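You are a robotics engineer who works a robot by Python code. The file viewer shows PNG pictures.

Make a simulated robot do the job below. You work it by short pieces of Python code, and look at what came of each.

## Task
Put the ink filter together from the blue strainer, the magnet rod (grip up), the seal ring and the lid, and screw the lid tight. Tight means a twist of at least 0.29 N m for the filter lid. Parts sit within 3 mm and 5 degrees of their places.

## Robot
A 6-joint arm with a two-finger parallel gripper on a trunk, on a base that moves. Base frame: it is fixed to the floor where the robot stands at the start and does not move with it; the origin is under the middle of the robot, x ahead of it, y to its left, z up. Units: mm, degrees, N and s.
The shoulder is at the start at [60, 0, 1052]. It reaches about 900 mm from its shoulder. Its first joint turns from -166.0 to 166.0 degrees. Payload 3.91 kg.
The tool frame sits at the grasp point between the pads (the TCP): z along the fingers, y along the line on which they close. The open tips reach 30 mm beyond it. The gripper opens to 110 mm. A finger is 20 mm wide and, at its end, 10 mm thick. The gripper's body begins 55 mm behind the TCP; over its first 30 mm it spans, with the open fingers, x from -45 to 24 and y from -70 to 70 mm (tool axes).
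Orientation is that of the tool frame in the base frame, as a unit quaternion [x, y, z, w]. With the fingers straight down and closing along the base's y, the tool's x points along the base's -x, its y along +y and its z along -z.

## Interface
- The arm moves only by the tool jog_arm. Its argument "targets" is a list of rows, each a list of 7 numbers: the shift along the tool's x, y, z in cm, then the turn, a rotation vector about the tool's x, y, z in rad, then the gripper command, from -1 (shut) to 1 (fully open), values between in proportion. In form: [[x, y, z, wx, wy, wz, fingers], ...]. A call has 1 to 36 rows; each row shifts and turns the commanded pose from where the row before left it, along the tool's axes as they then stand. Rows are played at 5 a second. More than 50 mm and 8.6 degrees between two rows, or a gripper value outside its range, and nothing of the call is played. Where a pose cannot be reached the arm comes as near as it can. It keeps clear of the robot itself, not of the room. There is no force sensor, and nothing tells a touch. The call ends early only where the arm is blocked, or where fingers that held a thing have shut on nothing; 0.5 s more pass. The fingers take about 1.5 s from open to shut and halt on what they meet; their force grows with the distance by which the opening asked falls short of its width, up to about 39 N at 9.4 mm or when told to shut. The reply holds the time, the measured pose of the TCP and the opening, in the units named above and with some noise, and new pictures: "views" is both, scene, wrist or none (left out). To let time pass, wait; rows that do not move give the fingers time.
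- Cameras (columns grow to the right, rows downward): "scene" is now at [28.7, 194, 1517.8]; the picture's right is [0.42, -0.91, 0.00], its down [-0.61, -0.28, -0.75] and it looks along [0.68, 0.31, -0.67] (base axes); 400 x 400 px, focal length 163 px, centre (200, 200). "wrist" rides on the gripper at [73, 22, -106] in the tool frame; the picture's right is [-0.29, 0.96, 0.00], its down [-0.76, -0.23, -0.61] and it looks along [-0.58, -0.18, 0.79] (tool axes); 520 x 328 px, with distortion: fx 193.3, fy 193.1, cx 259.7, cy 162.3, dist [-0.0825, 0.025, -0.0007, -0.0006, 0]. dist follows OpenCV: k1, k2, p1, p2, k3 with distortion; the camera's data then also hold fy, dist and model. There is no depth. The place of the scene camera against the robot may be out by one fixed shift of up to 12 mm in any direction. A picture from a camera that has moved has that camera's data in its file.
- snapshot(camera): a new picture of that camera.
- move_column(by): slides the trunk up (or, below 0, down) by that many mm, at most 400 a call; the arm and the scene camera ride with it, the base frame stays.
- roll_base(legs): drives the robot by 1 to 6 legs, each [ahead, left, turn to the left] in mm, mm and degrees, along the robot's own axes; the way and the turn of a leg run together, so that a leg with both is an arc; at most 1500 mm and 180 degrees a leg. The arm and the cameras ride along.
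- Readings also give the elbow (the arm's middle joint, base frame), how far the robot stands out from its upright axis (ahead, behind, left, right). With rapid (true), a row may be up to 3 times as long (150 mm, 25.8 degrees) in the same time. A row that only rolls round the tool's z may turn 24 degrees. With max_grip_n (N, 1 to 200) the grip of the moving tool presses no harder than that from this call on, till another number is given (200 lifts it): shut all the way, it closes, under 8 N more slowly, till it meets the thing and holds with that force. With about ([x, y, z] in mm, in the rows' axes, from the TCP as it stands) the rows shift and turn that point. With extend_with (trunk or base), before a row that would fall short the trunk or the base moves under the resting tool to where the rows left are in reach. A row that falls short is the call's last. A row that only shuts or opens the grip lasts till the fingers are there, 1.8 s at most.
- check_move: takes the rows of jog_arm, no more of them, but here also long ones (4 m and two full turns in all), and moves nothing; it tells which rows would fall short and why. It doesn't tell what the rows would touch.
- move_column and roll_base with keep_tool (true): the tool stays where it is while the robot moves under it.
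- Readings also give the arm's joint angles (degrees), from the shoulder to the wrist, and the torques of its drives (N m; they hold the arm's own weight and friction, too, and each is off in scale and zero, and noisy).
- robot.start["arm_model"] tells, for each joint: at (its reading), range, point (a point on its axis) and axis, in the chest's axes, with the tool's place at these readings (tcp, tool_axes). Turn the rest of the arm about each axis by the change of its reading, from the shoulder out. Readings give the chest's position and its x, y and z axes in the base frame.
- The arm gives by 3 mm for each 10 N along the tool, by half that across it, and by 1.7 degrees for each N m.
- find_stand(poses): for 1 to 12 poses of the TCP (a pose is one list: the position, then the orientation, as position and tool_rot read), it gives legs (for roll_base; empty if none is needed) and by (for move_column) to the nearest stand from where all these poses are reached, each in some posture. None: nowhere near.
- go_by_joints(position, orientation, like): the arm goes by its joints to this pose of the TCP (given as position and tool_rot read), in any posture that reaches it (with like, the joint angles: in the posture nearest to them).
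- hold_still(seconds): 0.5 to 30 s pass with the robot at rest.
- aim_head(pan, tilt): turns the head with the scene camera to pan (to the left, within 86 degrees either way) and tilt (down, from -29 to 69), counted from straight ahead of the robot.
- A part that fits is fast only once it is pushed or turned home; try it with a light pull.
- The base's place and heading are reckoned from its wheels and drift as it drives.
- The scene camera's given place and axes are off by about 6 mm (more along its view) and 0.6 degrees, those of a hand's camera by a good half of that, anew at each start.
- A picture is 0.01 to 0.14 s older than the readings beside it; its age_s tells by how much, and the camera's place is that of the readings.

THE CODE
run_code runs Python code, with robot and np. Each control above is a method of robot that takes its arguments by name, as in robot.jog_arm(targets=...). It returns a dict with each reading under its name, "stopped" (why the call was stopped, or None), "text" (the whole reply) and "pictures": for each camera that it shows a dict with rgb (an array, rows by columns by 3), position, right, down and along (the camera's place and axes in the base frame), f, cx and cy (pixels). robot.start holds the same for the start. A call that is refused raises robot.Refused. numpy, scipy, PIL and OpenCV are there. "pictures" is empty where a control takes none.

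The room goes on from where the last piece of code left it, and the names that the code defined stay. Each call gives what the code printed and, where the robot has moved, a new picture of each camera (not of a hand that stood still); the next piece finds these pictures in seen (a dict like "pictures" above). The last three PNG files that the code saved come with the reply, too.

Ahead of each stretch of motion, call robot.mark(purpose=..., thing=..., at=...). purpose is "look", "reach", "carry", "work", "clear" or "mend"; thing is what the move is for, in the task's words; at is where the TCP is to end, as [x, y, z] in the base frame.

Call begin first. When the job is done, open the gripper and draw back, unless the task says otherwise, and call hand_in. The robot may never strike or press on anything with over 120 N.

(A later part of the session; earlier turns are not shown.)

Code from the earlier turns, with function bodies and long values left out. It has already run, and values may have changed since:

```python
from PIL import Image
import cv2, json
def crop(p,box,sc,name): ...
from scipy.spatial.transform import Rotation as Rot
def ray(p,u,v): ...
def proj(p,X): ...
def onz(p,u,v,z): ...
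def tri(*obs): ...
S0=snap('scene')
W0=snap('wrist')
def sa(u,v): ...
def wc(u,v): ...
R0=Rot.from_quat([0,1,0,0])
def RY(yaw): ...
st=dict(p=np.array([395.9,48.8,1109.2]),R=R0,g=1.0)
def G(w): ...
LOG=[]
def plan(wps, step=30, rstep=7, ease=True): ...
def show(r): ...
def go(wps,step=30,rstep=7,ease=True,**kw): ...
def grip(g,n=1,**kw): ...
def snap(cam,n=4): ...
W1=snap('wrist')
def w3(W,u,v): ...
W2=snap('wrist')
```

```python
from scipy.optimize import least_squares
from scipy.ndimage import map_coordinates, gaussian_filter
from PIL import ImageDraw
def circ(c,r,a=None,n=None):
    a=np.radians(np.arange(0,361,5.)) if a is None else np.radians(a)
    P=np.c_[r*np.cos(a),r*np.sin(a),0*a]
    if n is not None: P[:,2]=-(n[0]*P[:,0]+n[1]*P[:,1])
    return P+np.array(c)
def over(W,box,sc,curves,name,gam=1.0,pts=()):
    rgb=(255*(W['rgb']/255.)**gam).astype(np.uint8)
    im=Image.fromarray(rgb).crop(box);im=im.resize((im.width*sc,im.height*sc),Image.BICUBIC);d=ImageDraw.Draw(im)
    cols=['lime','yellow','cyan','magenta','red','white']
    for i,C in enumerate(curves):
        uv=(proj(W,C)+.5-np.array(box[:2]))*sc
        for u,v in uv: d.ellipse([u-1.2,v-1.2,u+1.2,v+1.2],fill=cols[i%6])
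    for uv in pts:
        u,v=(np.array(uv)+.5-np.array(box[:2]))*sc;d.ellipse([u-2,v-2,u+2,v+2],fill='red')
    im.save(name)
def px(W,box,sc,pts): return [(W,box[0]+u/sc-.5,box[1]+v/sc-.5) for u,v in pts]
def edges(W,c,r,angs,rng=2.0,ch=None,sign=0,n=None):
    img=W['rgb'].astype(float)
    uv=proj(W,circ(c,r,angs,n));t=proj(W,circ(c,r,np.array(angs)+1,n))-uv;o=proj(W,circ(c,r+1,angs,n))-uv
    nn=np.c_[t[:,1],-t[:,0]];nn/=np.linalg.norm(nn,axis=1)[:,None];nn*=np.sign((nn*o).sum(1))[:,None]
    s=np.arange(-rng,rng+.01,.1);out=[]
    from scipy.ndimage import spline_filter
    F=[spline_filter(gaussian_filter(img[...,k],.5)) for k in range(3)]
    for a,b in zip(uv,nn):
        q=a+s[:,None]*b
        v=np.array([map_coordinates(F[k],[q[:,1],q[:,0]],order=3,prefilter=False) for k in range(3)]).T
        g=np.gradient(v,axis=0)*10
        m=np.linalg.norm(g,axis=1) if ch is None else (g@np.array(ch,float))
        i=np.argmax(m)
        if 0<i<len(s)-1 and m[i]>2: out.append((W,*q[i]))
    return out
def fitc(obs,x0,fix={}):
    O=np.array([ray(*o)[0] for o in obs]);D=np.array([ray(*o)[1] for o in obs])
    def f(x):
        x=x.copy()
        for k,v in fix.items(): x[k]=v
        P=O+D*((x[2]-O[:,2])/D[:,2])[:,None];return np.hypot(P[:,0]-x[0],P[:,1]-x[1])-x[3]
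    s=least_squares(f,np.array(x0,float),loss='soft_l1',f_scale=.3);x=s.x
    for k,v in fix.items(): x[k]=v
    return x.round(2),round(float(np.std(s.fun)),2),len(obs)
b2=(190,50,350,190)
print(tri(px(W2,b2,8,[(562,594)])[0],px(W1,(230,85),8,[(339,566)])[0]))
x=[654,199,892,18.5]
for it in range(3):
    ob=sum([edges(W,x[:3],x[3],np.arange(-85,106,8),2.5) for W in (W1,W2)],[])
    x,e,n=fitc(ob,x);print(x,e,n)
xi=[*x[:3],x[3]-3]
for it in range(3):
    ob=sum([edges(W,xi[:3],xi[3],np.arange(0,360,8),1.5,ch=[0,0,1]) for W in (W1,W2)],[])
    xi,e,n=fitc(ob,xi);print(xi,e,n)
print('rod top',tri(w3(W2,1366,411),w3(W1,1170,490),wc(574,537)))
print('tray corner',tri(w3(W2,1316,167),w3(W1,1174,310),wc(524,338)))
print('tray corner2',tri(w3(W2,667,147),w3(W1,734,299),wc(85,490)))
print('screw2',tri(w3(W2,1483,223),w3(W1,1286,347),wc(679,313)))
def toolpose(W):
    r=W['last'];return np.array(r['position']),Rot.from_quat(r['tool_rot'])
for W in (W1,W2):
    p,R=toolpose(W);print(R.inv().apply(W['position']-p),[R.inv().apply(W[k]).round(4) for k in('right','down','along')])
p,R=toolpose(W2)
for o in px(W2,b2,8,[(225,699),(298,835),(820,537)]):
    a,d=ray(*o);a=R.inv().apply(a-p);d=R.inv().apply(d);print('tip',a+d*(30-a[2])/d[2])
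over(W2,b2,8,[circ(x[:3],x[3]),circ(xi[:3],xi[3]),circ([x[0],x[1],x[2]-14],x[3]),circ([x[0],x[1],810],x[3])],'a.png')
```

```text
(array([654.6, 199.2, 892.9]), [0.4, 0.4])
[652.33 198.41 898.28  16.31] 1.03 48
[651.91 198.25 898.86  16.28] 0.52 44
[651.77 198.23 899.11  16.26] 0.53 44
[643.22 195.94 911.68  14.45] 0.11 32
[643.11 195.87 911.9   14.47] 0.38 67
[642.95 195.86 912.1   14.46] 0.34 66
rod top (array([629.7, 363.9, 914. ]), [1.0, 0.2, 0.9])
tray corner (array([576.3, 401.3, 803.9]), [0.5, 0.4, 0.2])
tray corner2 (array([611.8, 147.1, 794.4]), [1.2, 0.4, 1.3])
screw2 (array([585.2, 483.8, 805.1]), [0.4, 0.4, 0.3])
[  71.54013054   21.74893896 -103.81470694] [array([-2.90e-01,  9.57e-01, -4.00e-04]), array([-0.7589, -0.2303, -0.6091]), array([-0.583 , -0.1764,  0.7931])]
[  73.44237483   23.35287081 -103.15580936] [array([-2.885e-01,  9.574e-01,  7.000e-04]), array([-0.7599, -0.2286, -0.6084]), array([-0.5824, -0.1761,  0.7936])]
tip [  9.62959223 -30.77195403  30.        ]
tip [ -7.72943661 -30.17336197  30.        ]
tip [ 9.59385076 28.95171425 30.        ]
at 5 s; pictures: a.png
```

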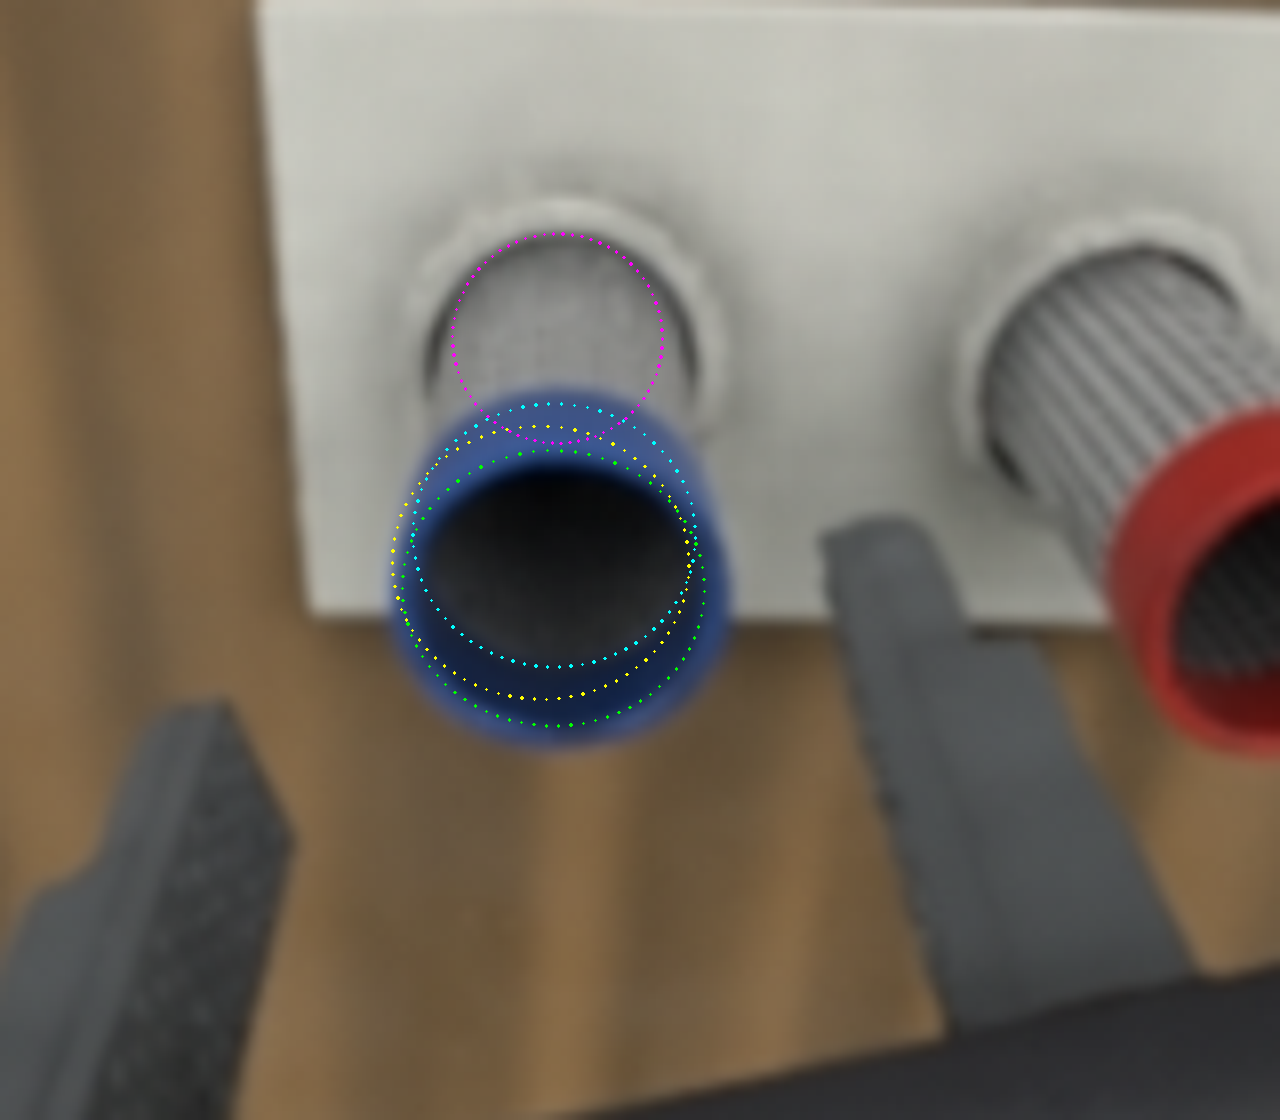

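```python
x=[654.6,199.2,893,19]
for it in range(3):
    ob=sum([edges(W,x[:3],x[3],np.arange(-75,96,8),2,ch=[1,0,-1]) for W in (W1,W2)],[])
    x,e,n=fitc(ob,x);print(x,e,n)
xi=[*x[:3],16]
for it in range(3):
    ob=sum([edges(W,xi[:3],xi[3],np.arange(0,360,8),1.5,ch=[0,0,1]) for W in (W1,W2)],[])
    xi,e,n=fitc(ob,xi);print(xi,e,n)
over(W2,b2,8,[circ(x[:3],x[3]),circ(xi[:3],xi[3]),circ([x[0],x[1],x[2]-14],x[3]),circ([x[0],x[1],810],x[3])],'a.png')
ims=[Image.fromarray(W['rgb']).crop((170,100,350,175)).resize((1440,600),Image.BICUBIC) for W in (W0,W1)]
Image.fromarray(np.vstack([np.array(i) for i in ims])).save('b.png')
```

```text
[652.46 198.62 899.38  18.68] 0.41 44
[652.41 198.65 899.37  18.71] 0.38 44
[652.33 198.65 899.5   18.7 ] 0.37 44
[653.32 198.75 897.12  15.66] 0.34 89
[653.29 198.74 897.17  15.66] 0.33 89
[653.3  198.74 897.16  15.66] 0.34 89
at 5 s; pictures: a.png, b.png
```

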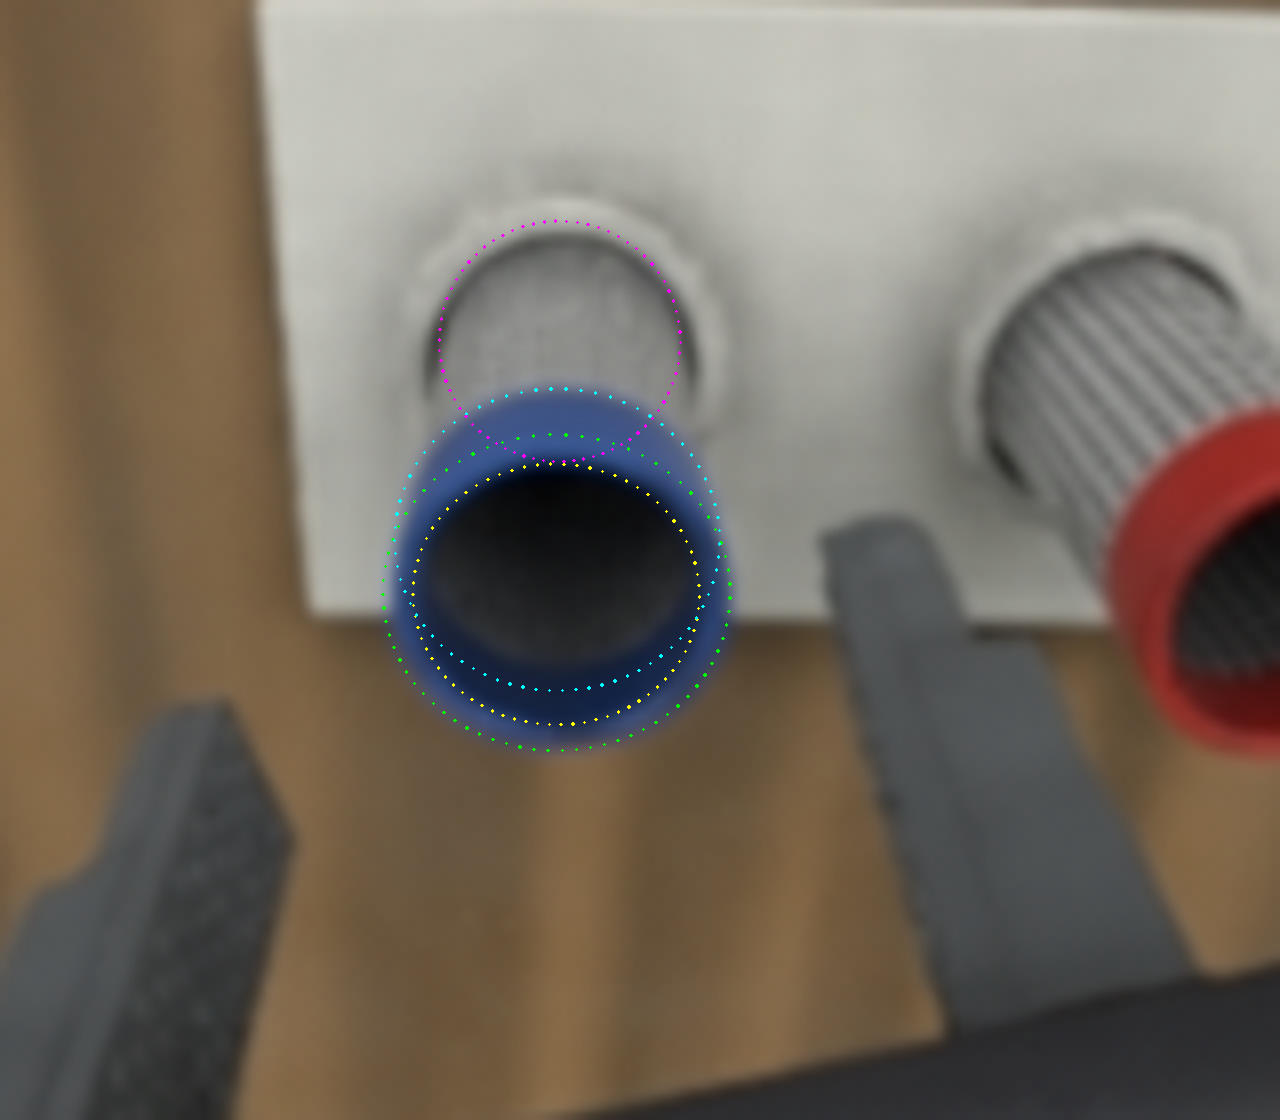

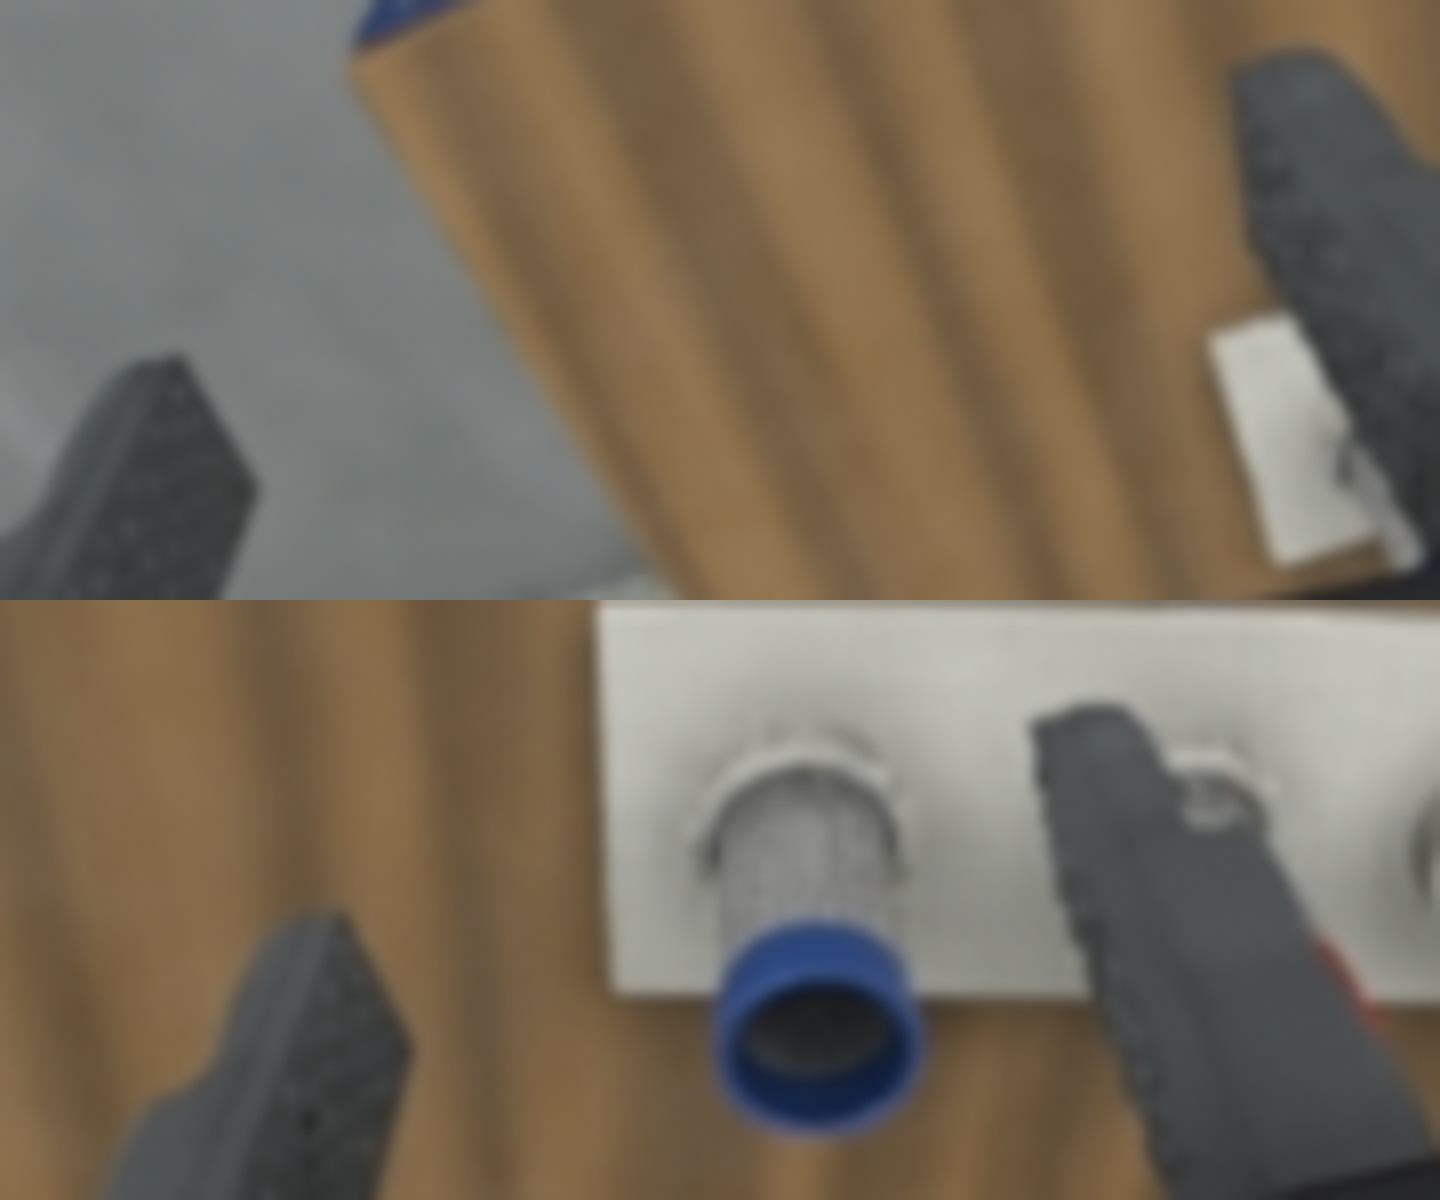

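```python
def camR(W):
    M=np.c_[W['right'],W['down'],W['along']];U,_,V=np.linalg.svd(M);return Rot.from_matrix(U@V)
W0['last']=robot.start
Rtc=Rot.concatenate([toolpose(W)[1].inv()*camR(W) for W in (W0,W1,W2)]).mean()
CT=np.array([72.9,22.6,-103.8])
def tpose(W):
    R=camR(W)*Rtc.inv();return W['position']-R.apply(CT),R
def intool(W):
    V=dict(W);M=Rtc.as_matrix();V.update(position=CT.copy(),right=M[:,0],down=M[:,1],along=M[:,2]);return V
for W,b,pts in((W0,(170,100),[(183,353),(260,490),(1229,68),(1247,245)]),(W1,(170,25),[(340,910),(415,1048),(1030,722)]),(W2,b2,[(225,699),(298,835),(820,537)])):
    print(tpose(W)[0].round(1),[onz(*o,30).round(1) for o in px(intool(W),b,8,pts)])
# housing
cs=[circ([541,522,z],r) for z,r in((804,28),(815,28),(880,28),(900,26))]
over(W1,(410,50,520,150),10,cs,'a.png')
print(tri((S0,135+752/16-.5,172+603/16-.5),(W1,524,134)))
for z in (890,900,910): print(onz(S0,135+752/16-.5,172+603/16-.5,z), onz(S0,200+785/16-.5,195+317/16-.5,z))
for u,v in((600,855),(868,918),(952,760)): print(onz(S0,135+u/16-.5,172+v/16-.5,804))
print(onz(*w3(W1,1365,207),804),onz(*w3(W1,1286,347),804),onz(*w3(W1,1558,207),804))
```

```text
[ 394.9   48.8 1109.8] [array([  9.1, -54.4,  30. ]), array([ -9.2, -54.9,  30. ]), array([ 8.8, 51.4, 30. ]), array([-10. ,  51.2,  30. ])]
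[ 570.4  168.7 1020.8] [array([  8.9, -36.7,  30. ]), array([ -9. , -36.3,  30. ]), array([ 8.7, 33. , 30. ])]
[653.3 199.  947.3] [array([  8.7, -31.8,  30. ]), array([ -8.7, -31.3,  30. ]), array([ 8.6, 28.2, 30. ])]
(array([563.5, 549.2, 890.3]), [4.9, 4.9])
[557.62554623 545.90569254 890.        ] [670.98191215 206.80693153 890.        ]
[549.20048178 540.30031356 900.        ] [660.75123499 206.60293453 900.        ]
[540.77541733 534.69493457 910.        ] [650.52055783 206.39893753 910.        ]
[499.06913935 581.16815092 804.        ]
[513.55941801 483.08292906 804.        ]
[589.9826256  488.57127114 804.        ]
[506.96870896 474.94821867 804.        ] [585.82450886 484.73559883 804.        ] [494.49693881 574.35218035 804.        ]
at 5 s; pictures: a.png
```

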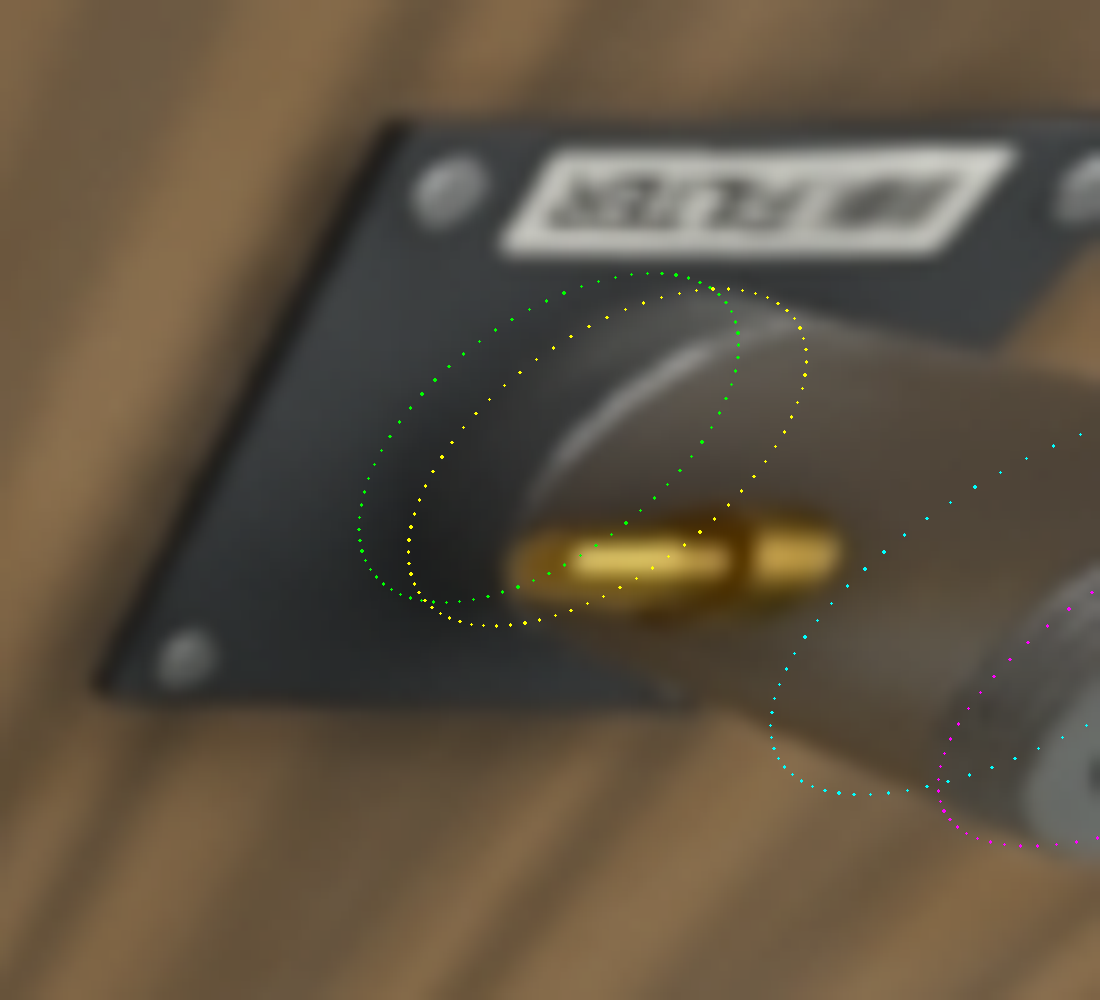

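```python
print(seen['wrist']['position'],W2['position'])
r=go([([653.5,200.3,916],None,None)],step=15)
W3=snap('wrist');print(tpose(W3)[0],W3['position'])
x=[653.5,199,896,19]
for it in range(3):
    ob=sum([edges(W,x[:3],x[3],np.arange(-60,70,8),2.5,ch=[1,0,-1]) for W in (W1,W2,W3)],[])
    x,e,n=fitc(ob,x);print(x,e,n)
xi=[*x[:3],16]
for it in range(3):
    ob=sum([edges(W,xi[:3],xi[3],np.arange(0,360,8),2,ch=[0,0,1]) for W in (W1,W2,W3)],[])
    xi,e,n=fitc(ob,xi);print(xi,e,n)
over(W3,b2,8,[circ(x[:3],x[3]),circ(xi[:3],xi[3]),circ([x[0],x[1],x[2]-14],x[3])],'a.png')
```

```text
[ 578.3  189.2 1051.6] [ 578.3  189.2 1051.6]
t 6.3 pos [651.4, 200.6, 915.4] cmd [653.5 200.3 916. ] yaw/p/r [24.82  0.36 -0.04] w 61.0 stop None
   q [-18.7, 62.7, 0.0, 43.6, -0.1, 73.9, -6.1] tq [0.18, -23.06, -0.08, -7.35, 0.01, -0.02, -0.01] chest z 1051.0
[651.43097775 199.91119685 916.38561117] [ 576.3  190.2 1020.6]
[653.33 198.97 897.33  18.85] 0.54 51
[653.33 198.97 897.39  18.82] 0.55 51
[653.34 198.99 897.34  18.84] 0.56 51
[653.03 198.6  897.38  15.65] 0.32 134
[652.96 198.59 897.49  15.64] 0.31 134
[652.97 198.6  897.48  15.65] 0.31 134
at 6 s; pictures: scene, wrist, a.png
```

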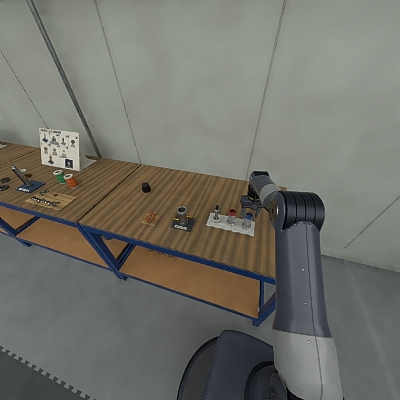

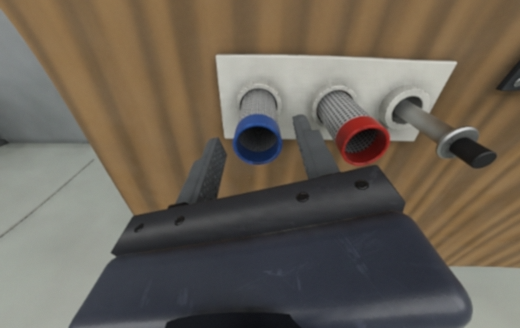

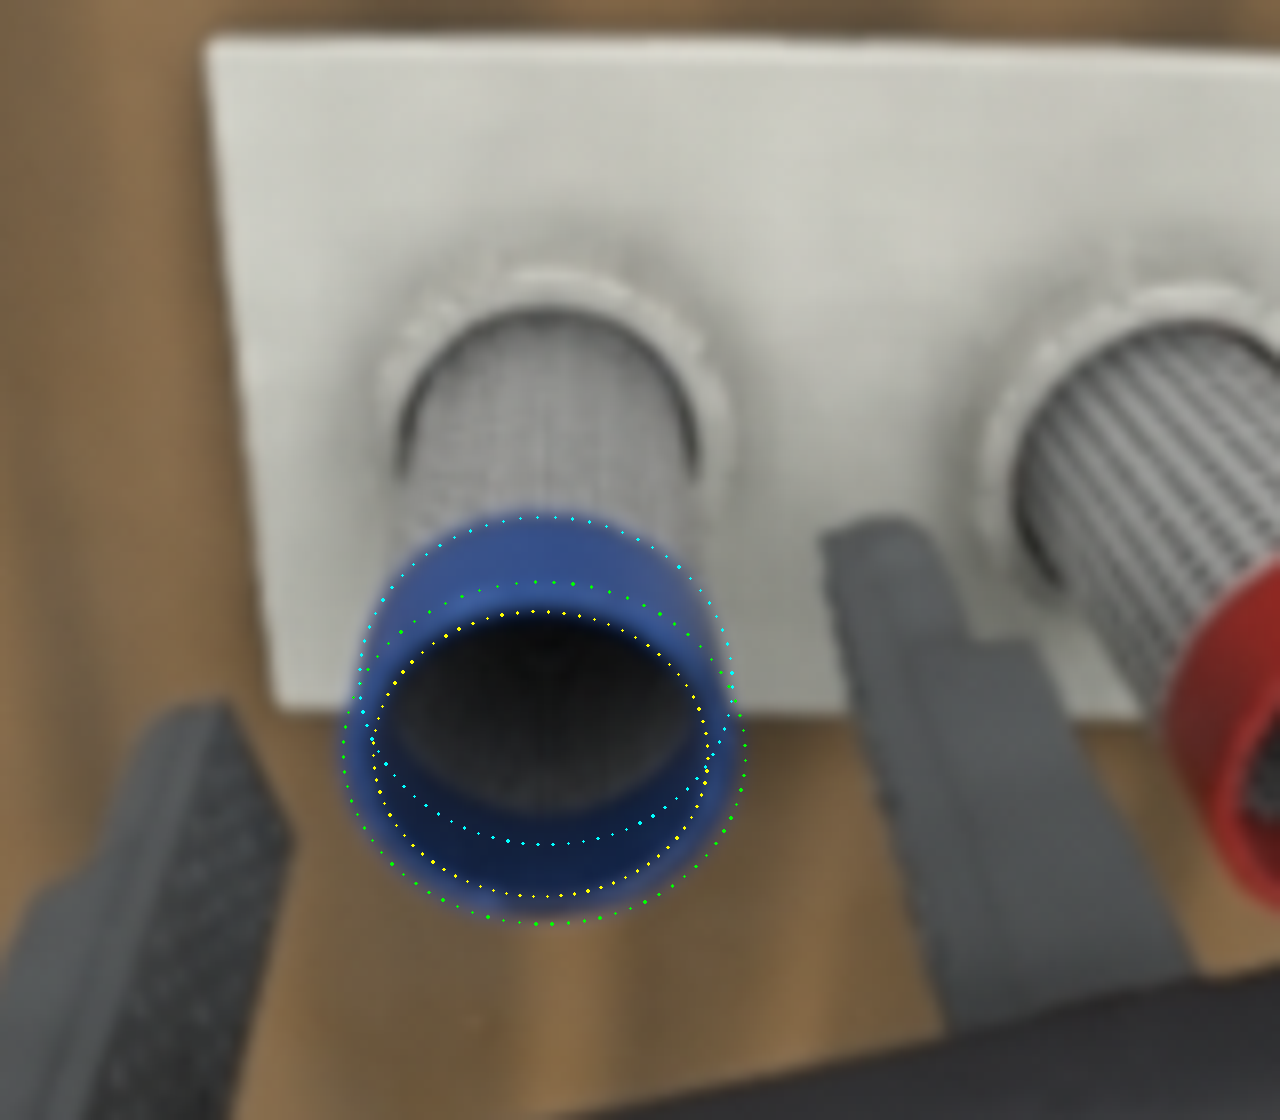

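```python
r=grip(-1,max_grip_n=18)
W4=snap('wrist')
robot.mark(purpose='carry',thing='blue strainer',at=[541,530,945])
r=go([([653.5,200.3,960],None,None),([635,197,1010],None,None),([555,185,1060],None,None)],step=25)
W5=snap('wrist')
def pair(Ws,box,sc,name,gam=1.):
    ims=[np.array(Image.fromarray((255*(W['rgb']/255.)**gam).astype(np.uint8)).crop(box).resize(((box[2]-box[0])*sc,(box[3]-box[1])*sc),Image.BICUBIC)) for W in Ws]
    Image.fromarray(np.hstack(ims)).save(name)
pair([W4,W5],(210,60,310,190),8,'a.png')
```

```text
t 8.4 pos [650.7, 199.6, 917.1] cmd [653.5 200.3 916. ] yaw/p/r [ 2.496e+01 -1.100e-01 -2.000e-02] w 37.1 stop None
   q [-18.6, 62.3, 0.0, 44.2, 0.0, 73.2, -6.3] tq [0.24, -23.27, -0.07, -6.86, -0.07, -0.11, 0.0] chest z 1051.0
t 10.8 pos [551.7, 183.3, 1058.6] cmd [ 555.  185. 1060.] yaw/p/r [24.82  0.25 -0.06] w 37.1 stop None
   q [-20.4, 38.0, 0.0, 63.0, -0.1, 79.2, -4.4] tq [0.14, -17.32, -0.05, -7.7, 0.03, 0.06, 0.01] chest z 1051.0
at 11 s; pictures: scene, wrist, a.png
```

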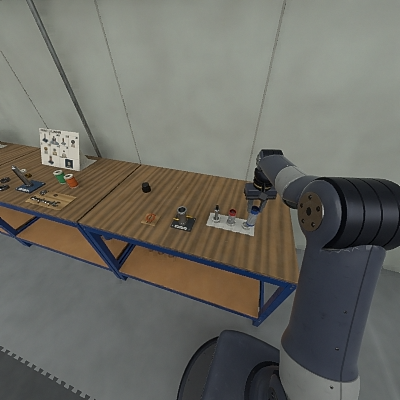

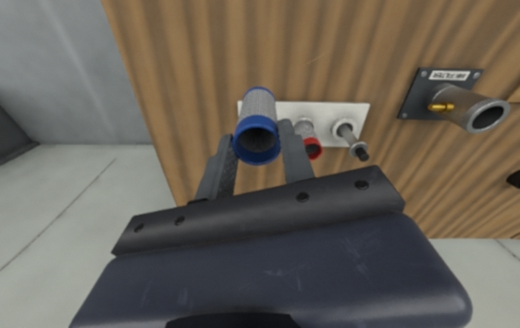

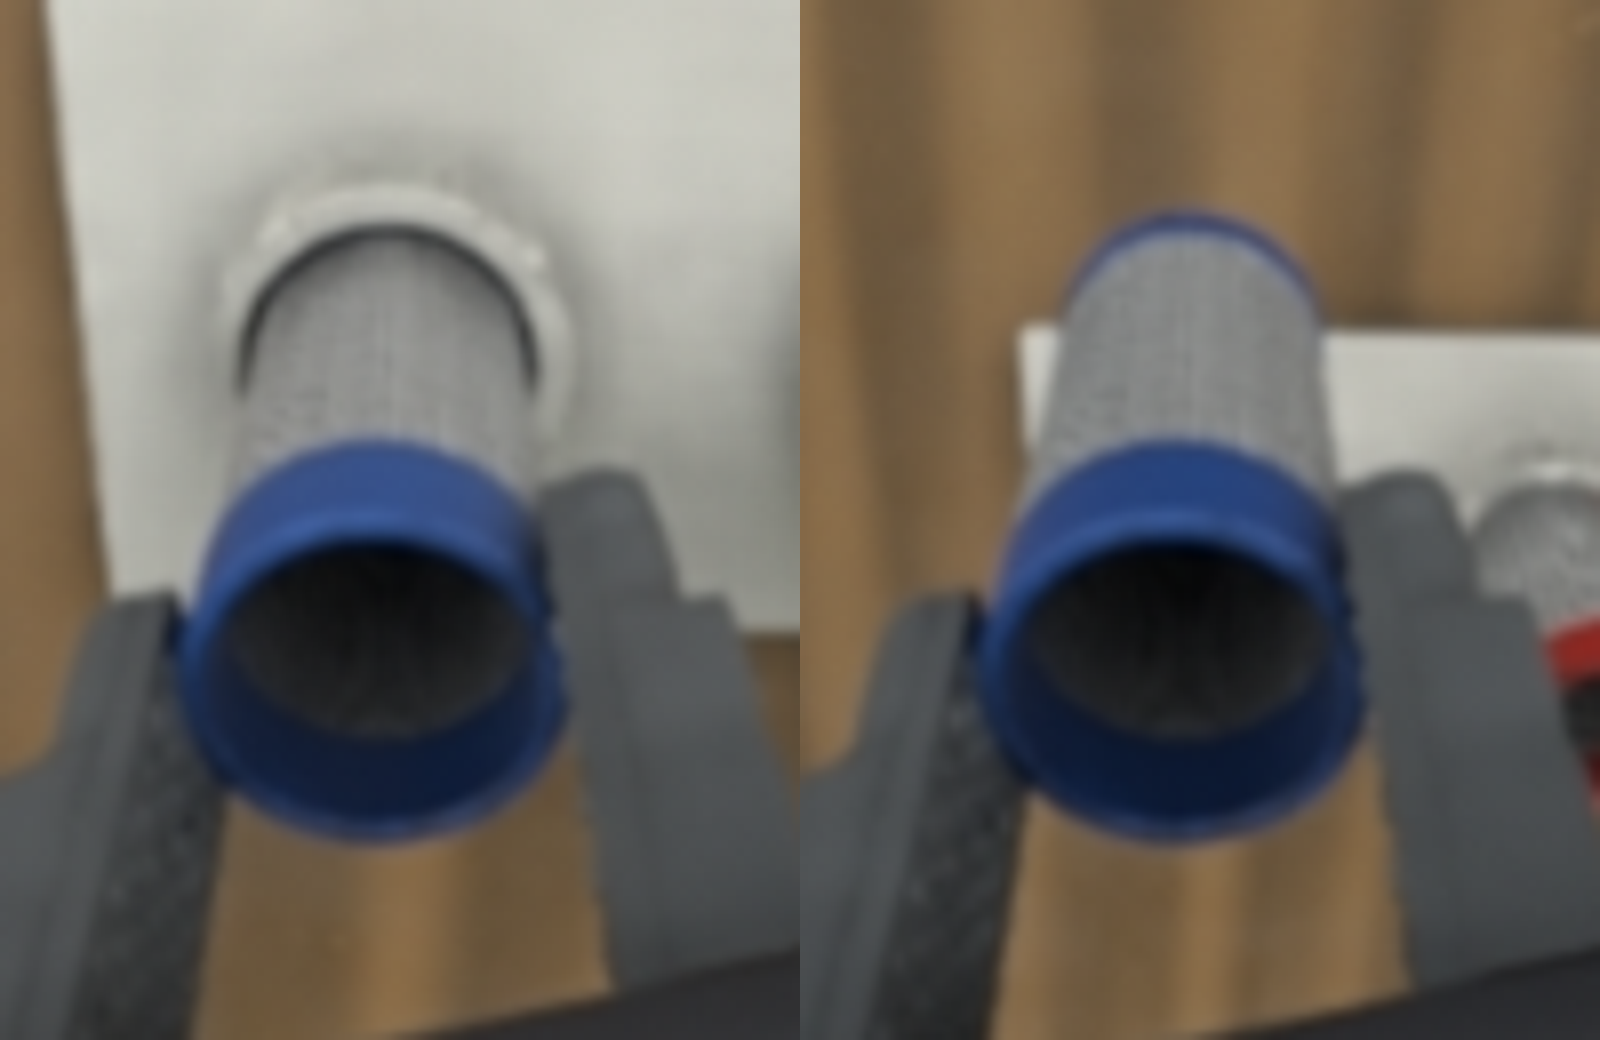

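```python
print(tpose(W5)[0])
r=robot.roll_base(legs=[[5,270,0]]);LOG.append(r);print(r['text'])
W6=snap('wrist');S6=snap('scene');print(tpose(W6)[0])
crop(W6,(0,0,520,328),3,'a.png');crop(W5,(390,55,520,145),10,'b.png')
```

```text
[ 551.04971969  183.77003753 1059.03319159]
time_s: 12.8
position: [561.6, 447.9, 1058.4]
tool_rot: [-0.21, 0.978, -0.001, -0.002]
grip_width: 37.1
joint angles: [-20.3, 37.9, 0.0, 63.0, 0.0, 79.2, -4.6]
joint torques: [-0.6, -17.16, -0.02, -7.68, 0.1, -0.03, 0.02]
elbow: [253.1, 339.5, 1357.6]
trunk travel left (down, up): [-492.0, 98.0]
robot x, y, heading: [5.6, 272.5, -0.7]
stands out: [603.0, 296.0, 296.0, 296.0]
chest position: [7.4, 272.5, 1052.0]
chest axes: [[0.9999, -0.0121, -0.0009], [0.0121, 0.9999, -0.0004], [0.0009, 0.0004, 1.0]]
head pan, tilt: [24.6, 41.8]
[ 560.06278723  448.66626361 1058.94180352]
at 13 s; pictures: scene, wrist, a.png, b.png
```

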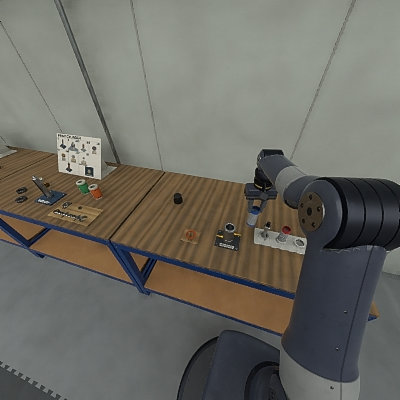

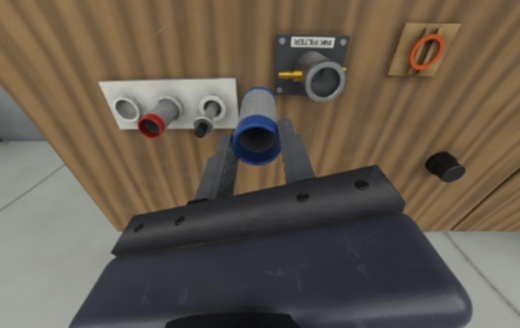

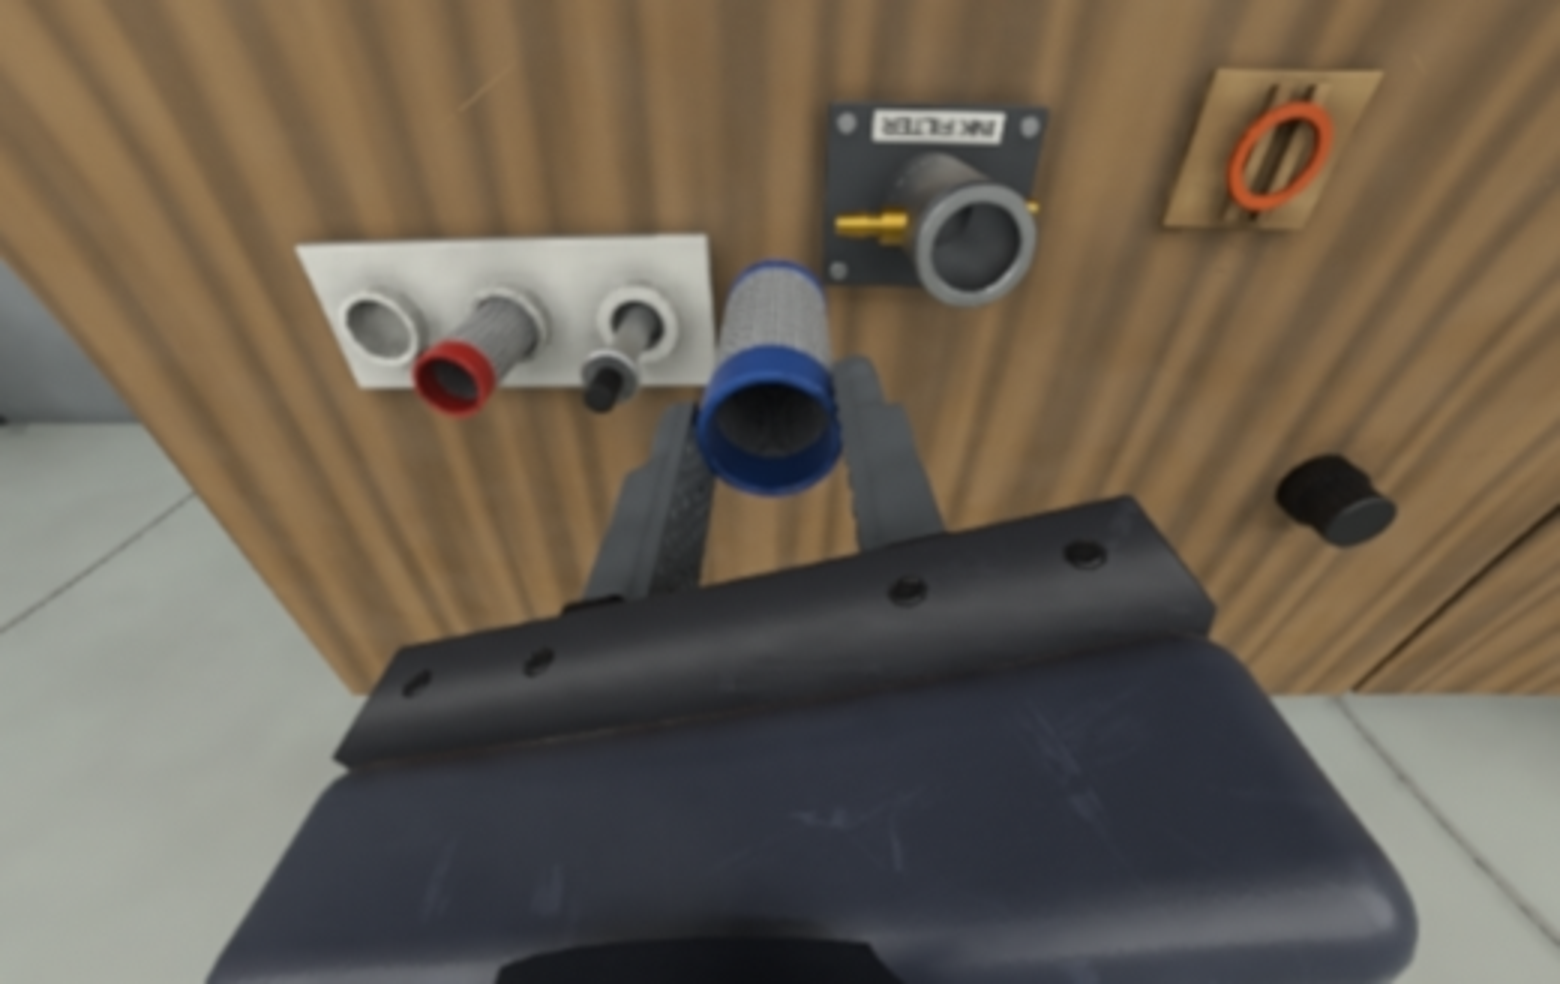

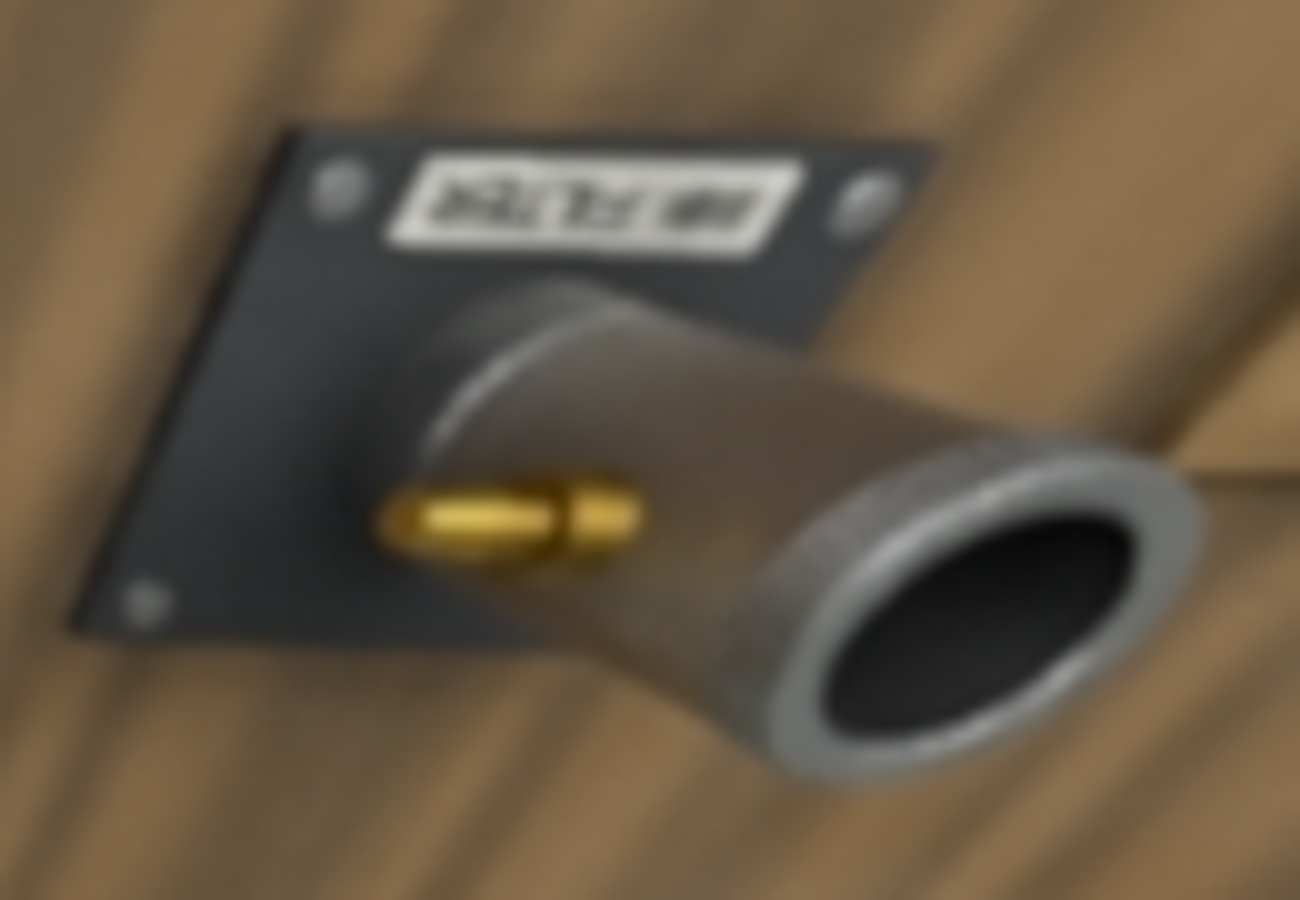

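```python
def ortho(W,x0,x1,y0,y1,z,res=.5):
    xs=np.arange(x0,x1,res);ys=np.arange(y0,y1,res)
    X,Y=np.meshgrid(xs,ys,indexing='ij')
    uv=proj(W,np.c_[X.ravel(),Y.ravel(),np.full(X.size,z)]).astype(np.float32)
    return cv2.remap(W['rgb'],uv[:,0].reshape(X.shape),uv[:,1].reshape(X.shape),cv2.INTER_CUBIC)
Ws=[W0,W1,W2,W3,W5,W6]
ims=[ortho(W,470,720,120,620,804,.65) for W in Ws]
Image.fromarray(np.vstack([np.hstack(ims[i:i+2]) for i in(0,2,4)])).save('a.png')
crop(W6,(265,25,365,110),12,'b.png');crop(W6,(380,15,470,85),12,'c.png')
```

```text
at 13 s; pictures: a.png, b.png, c.png
```

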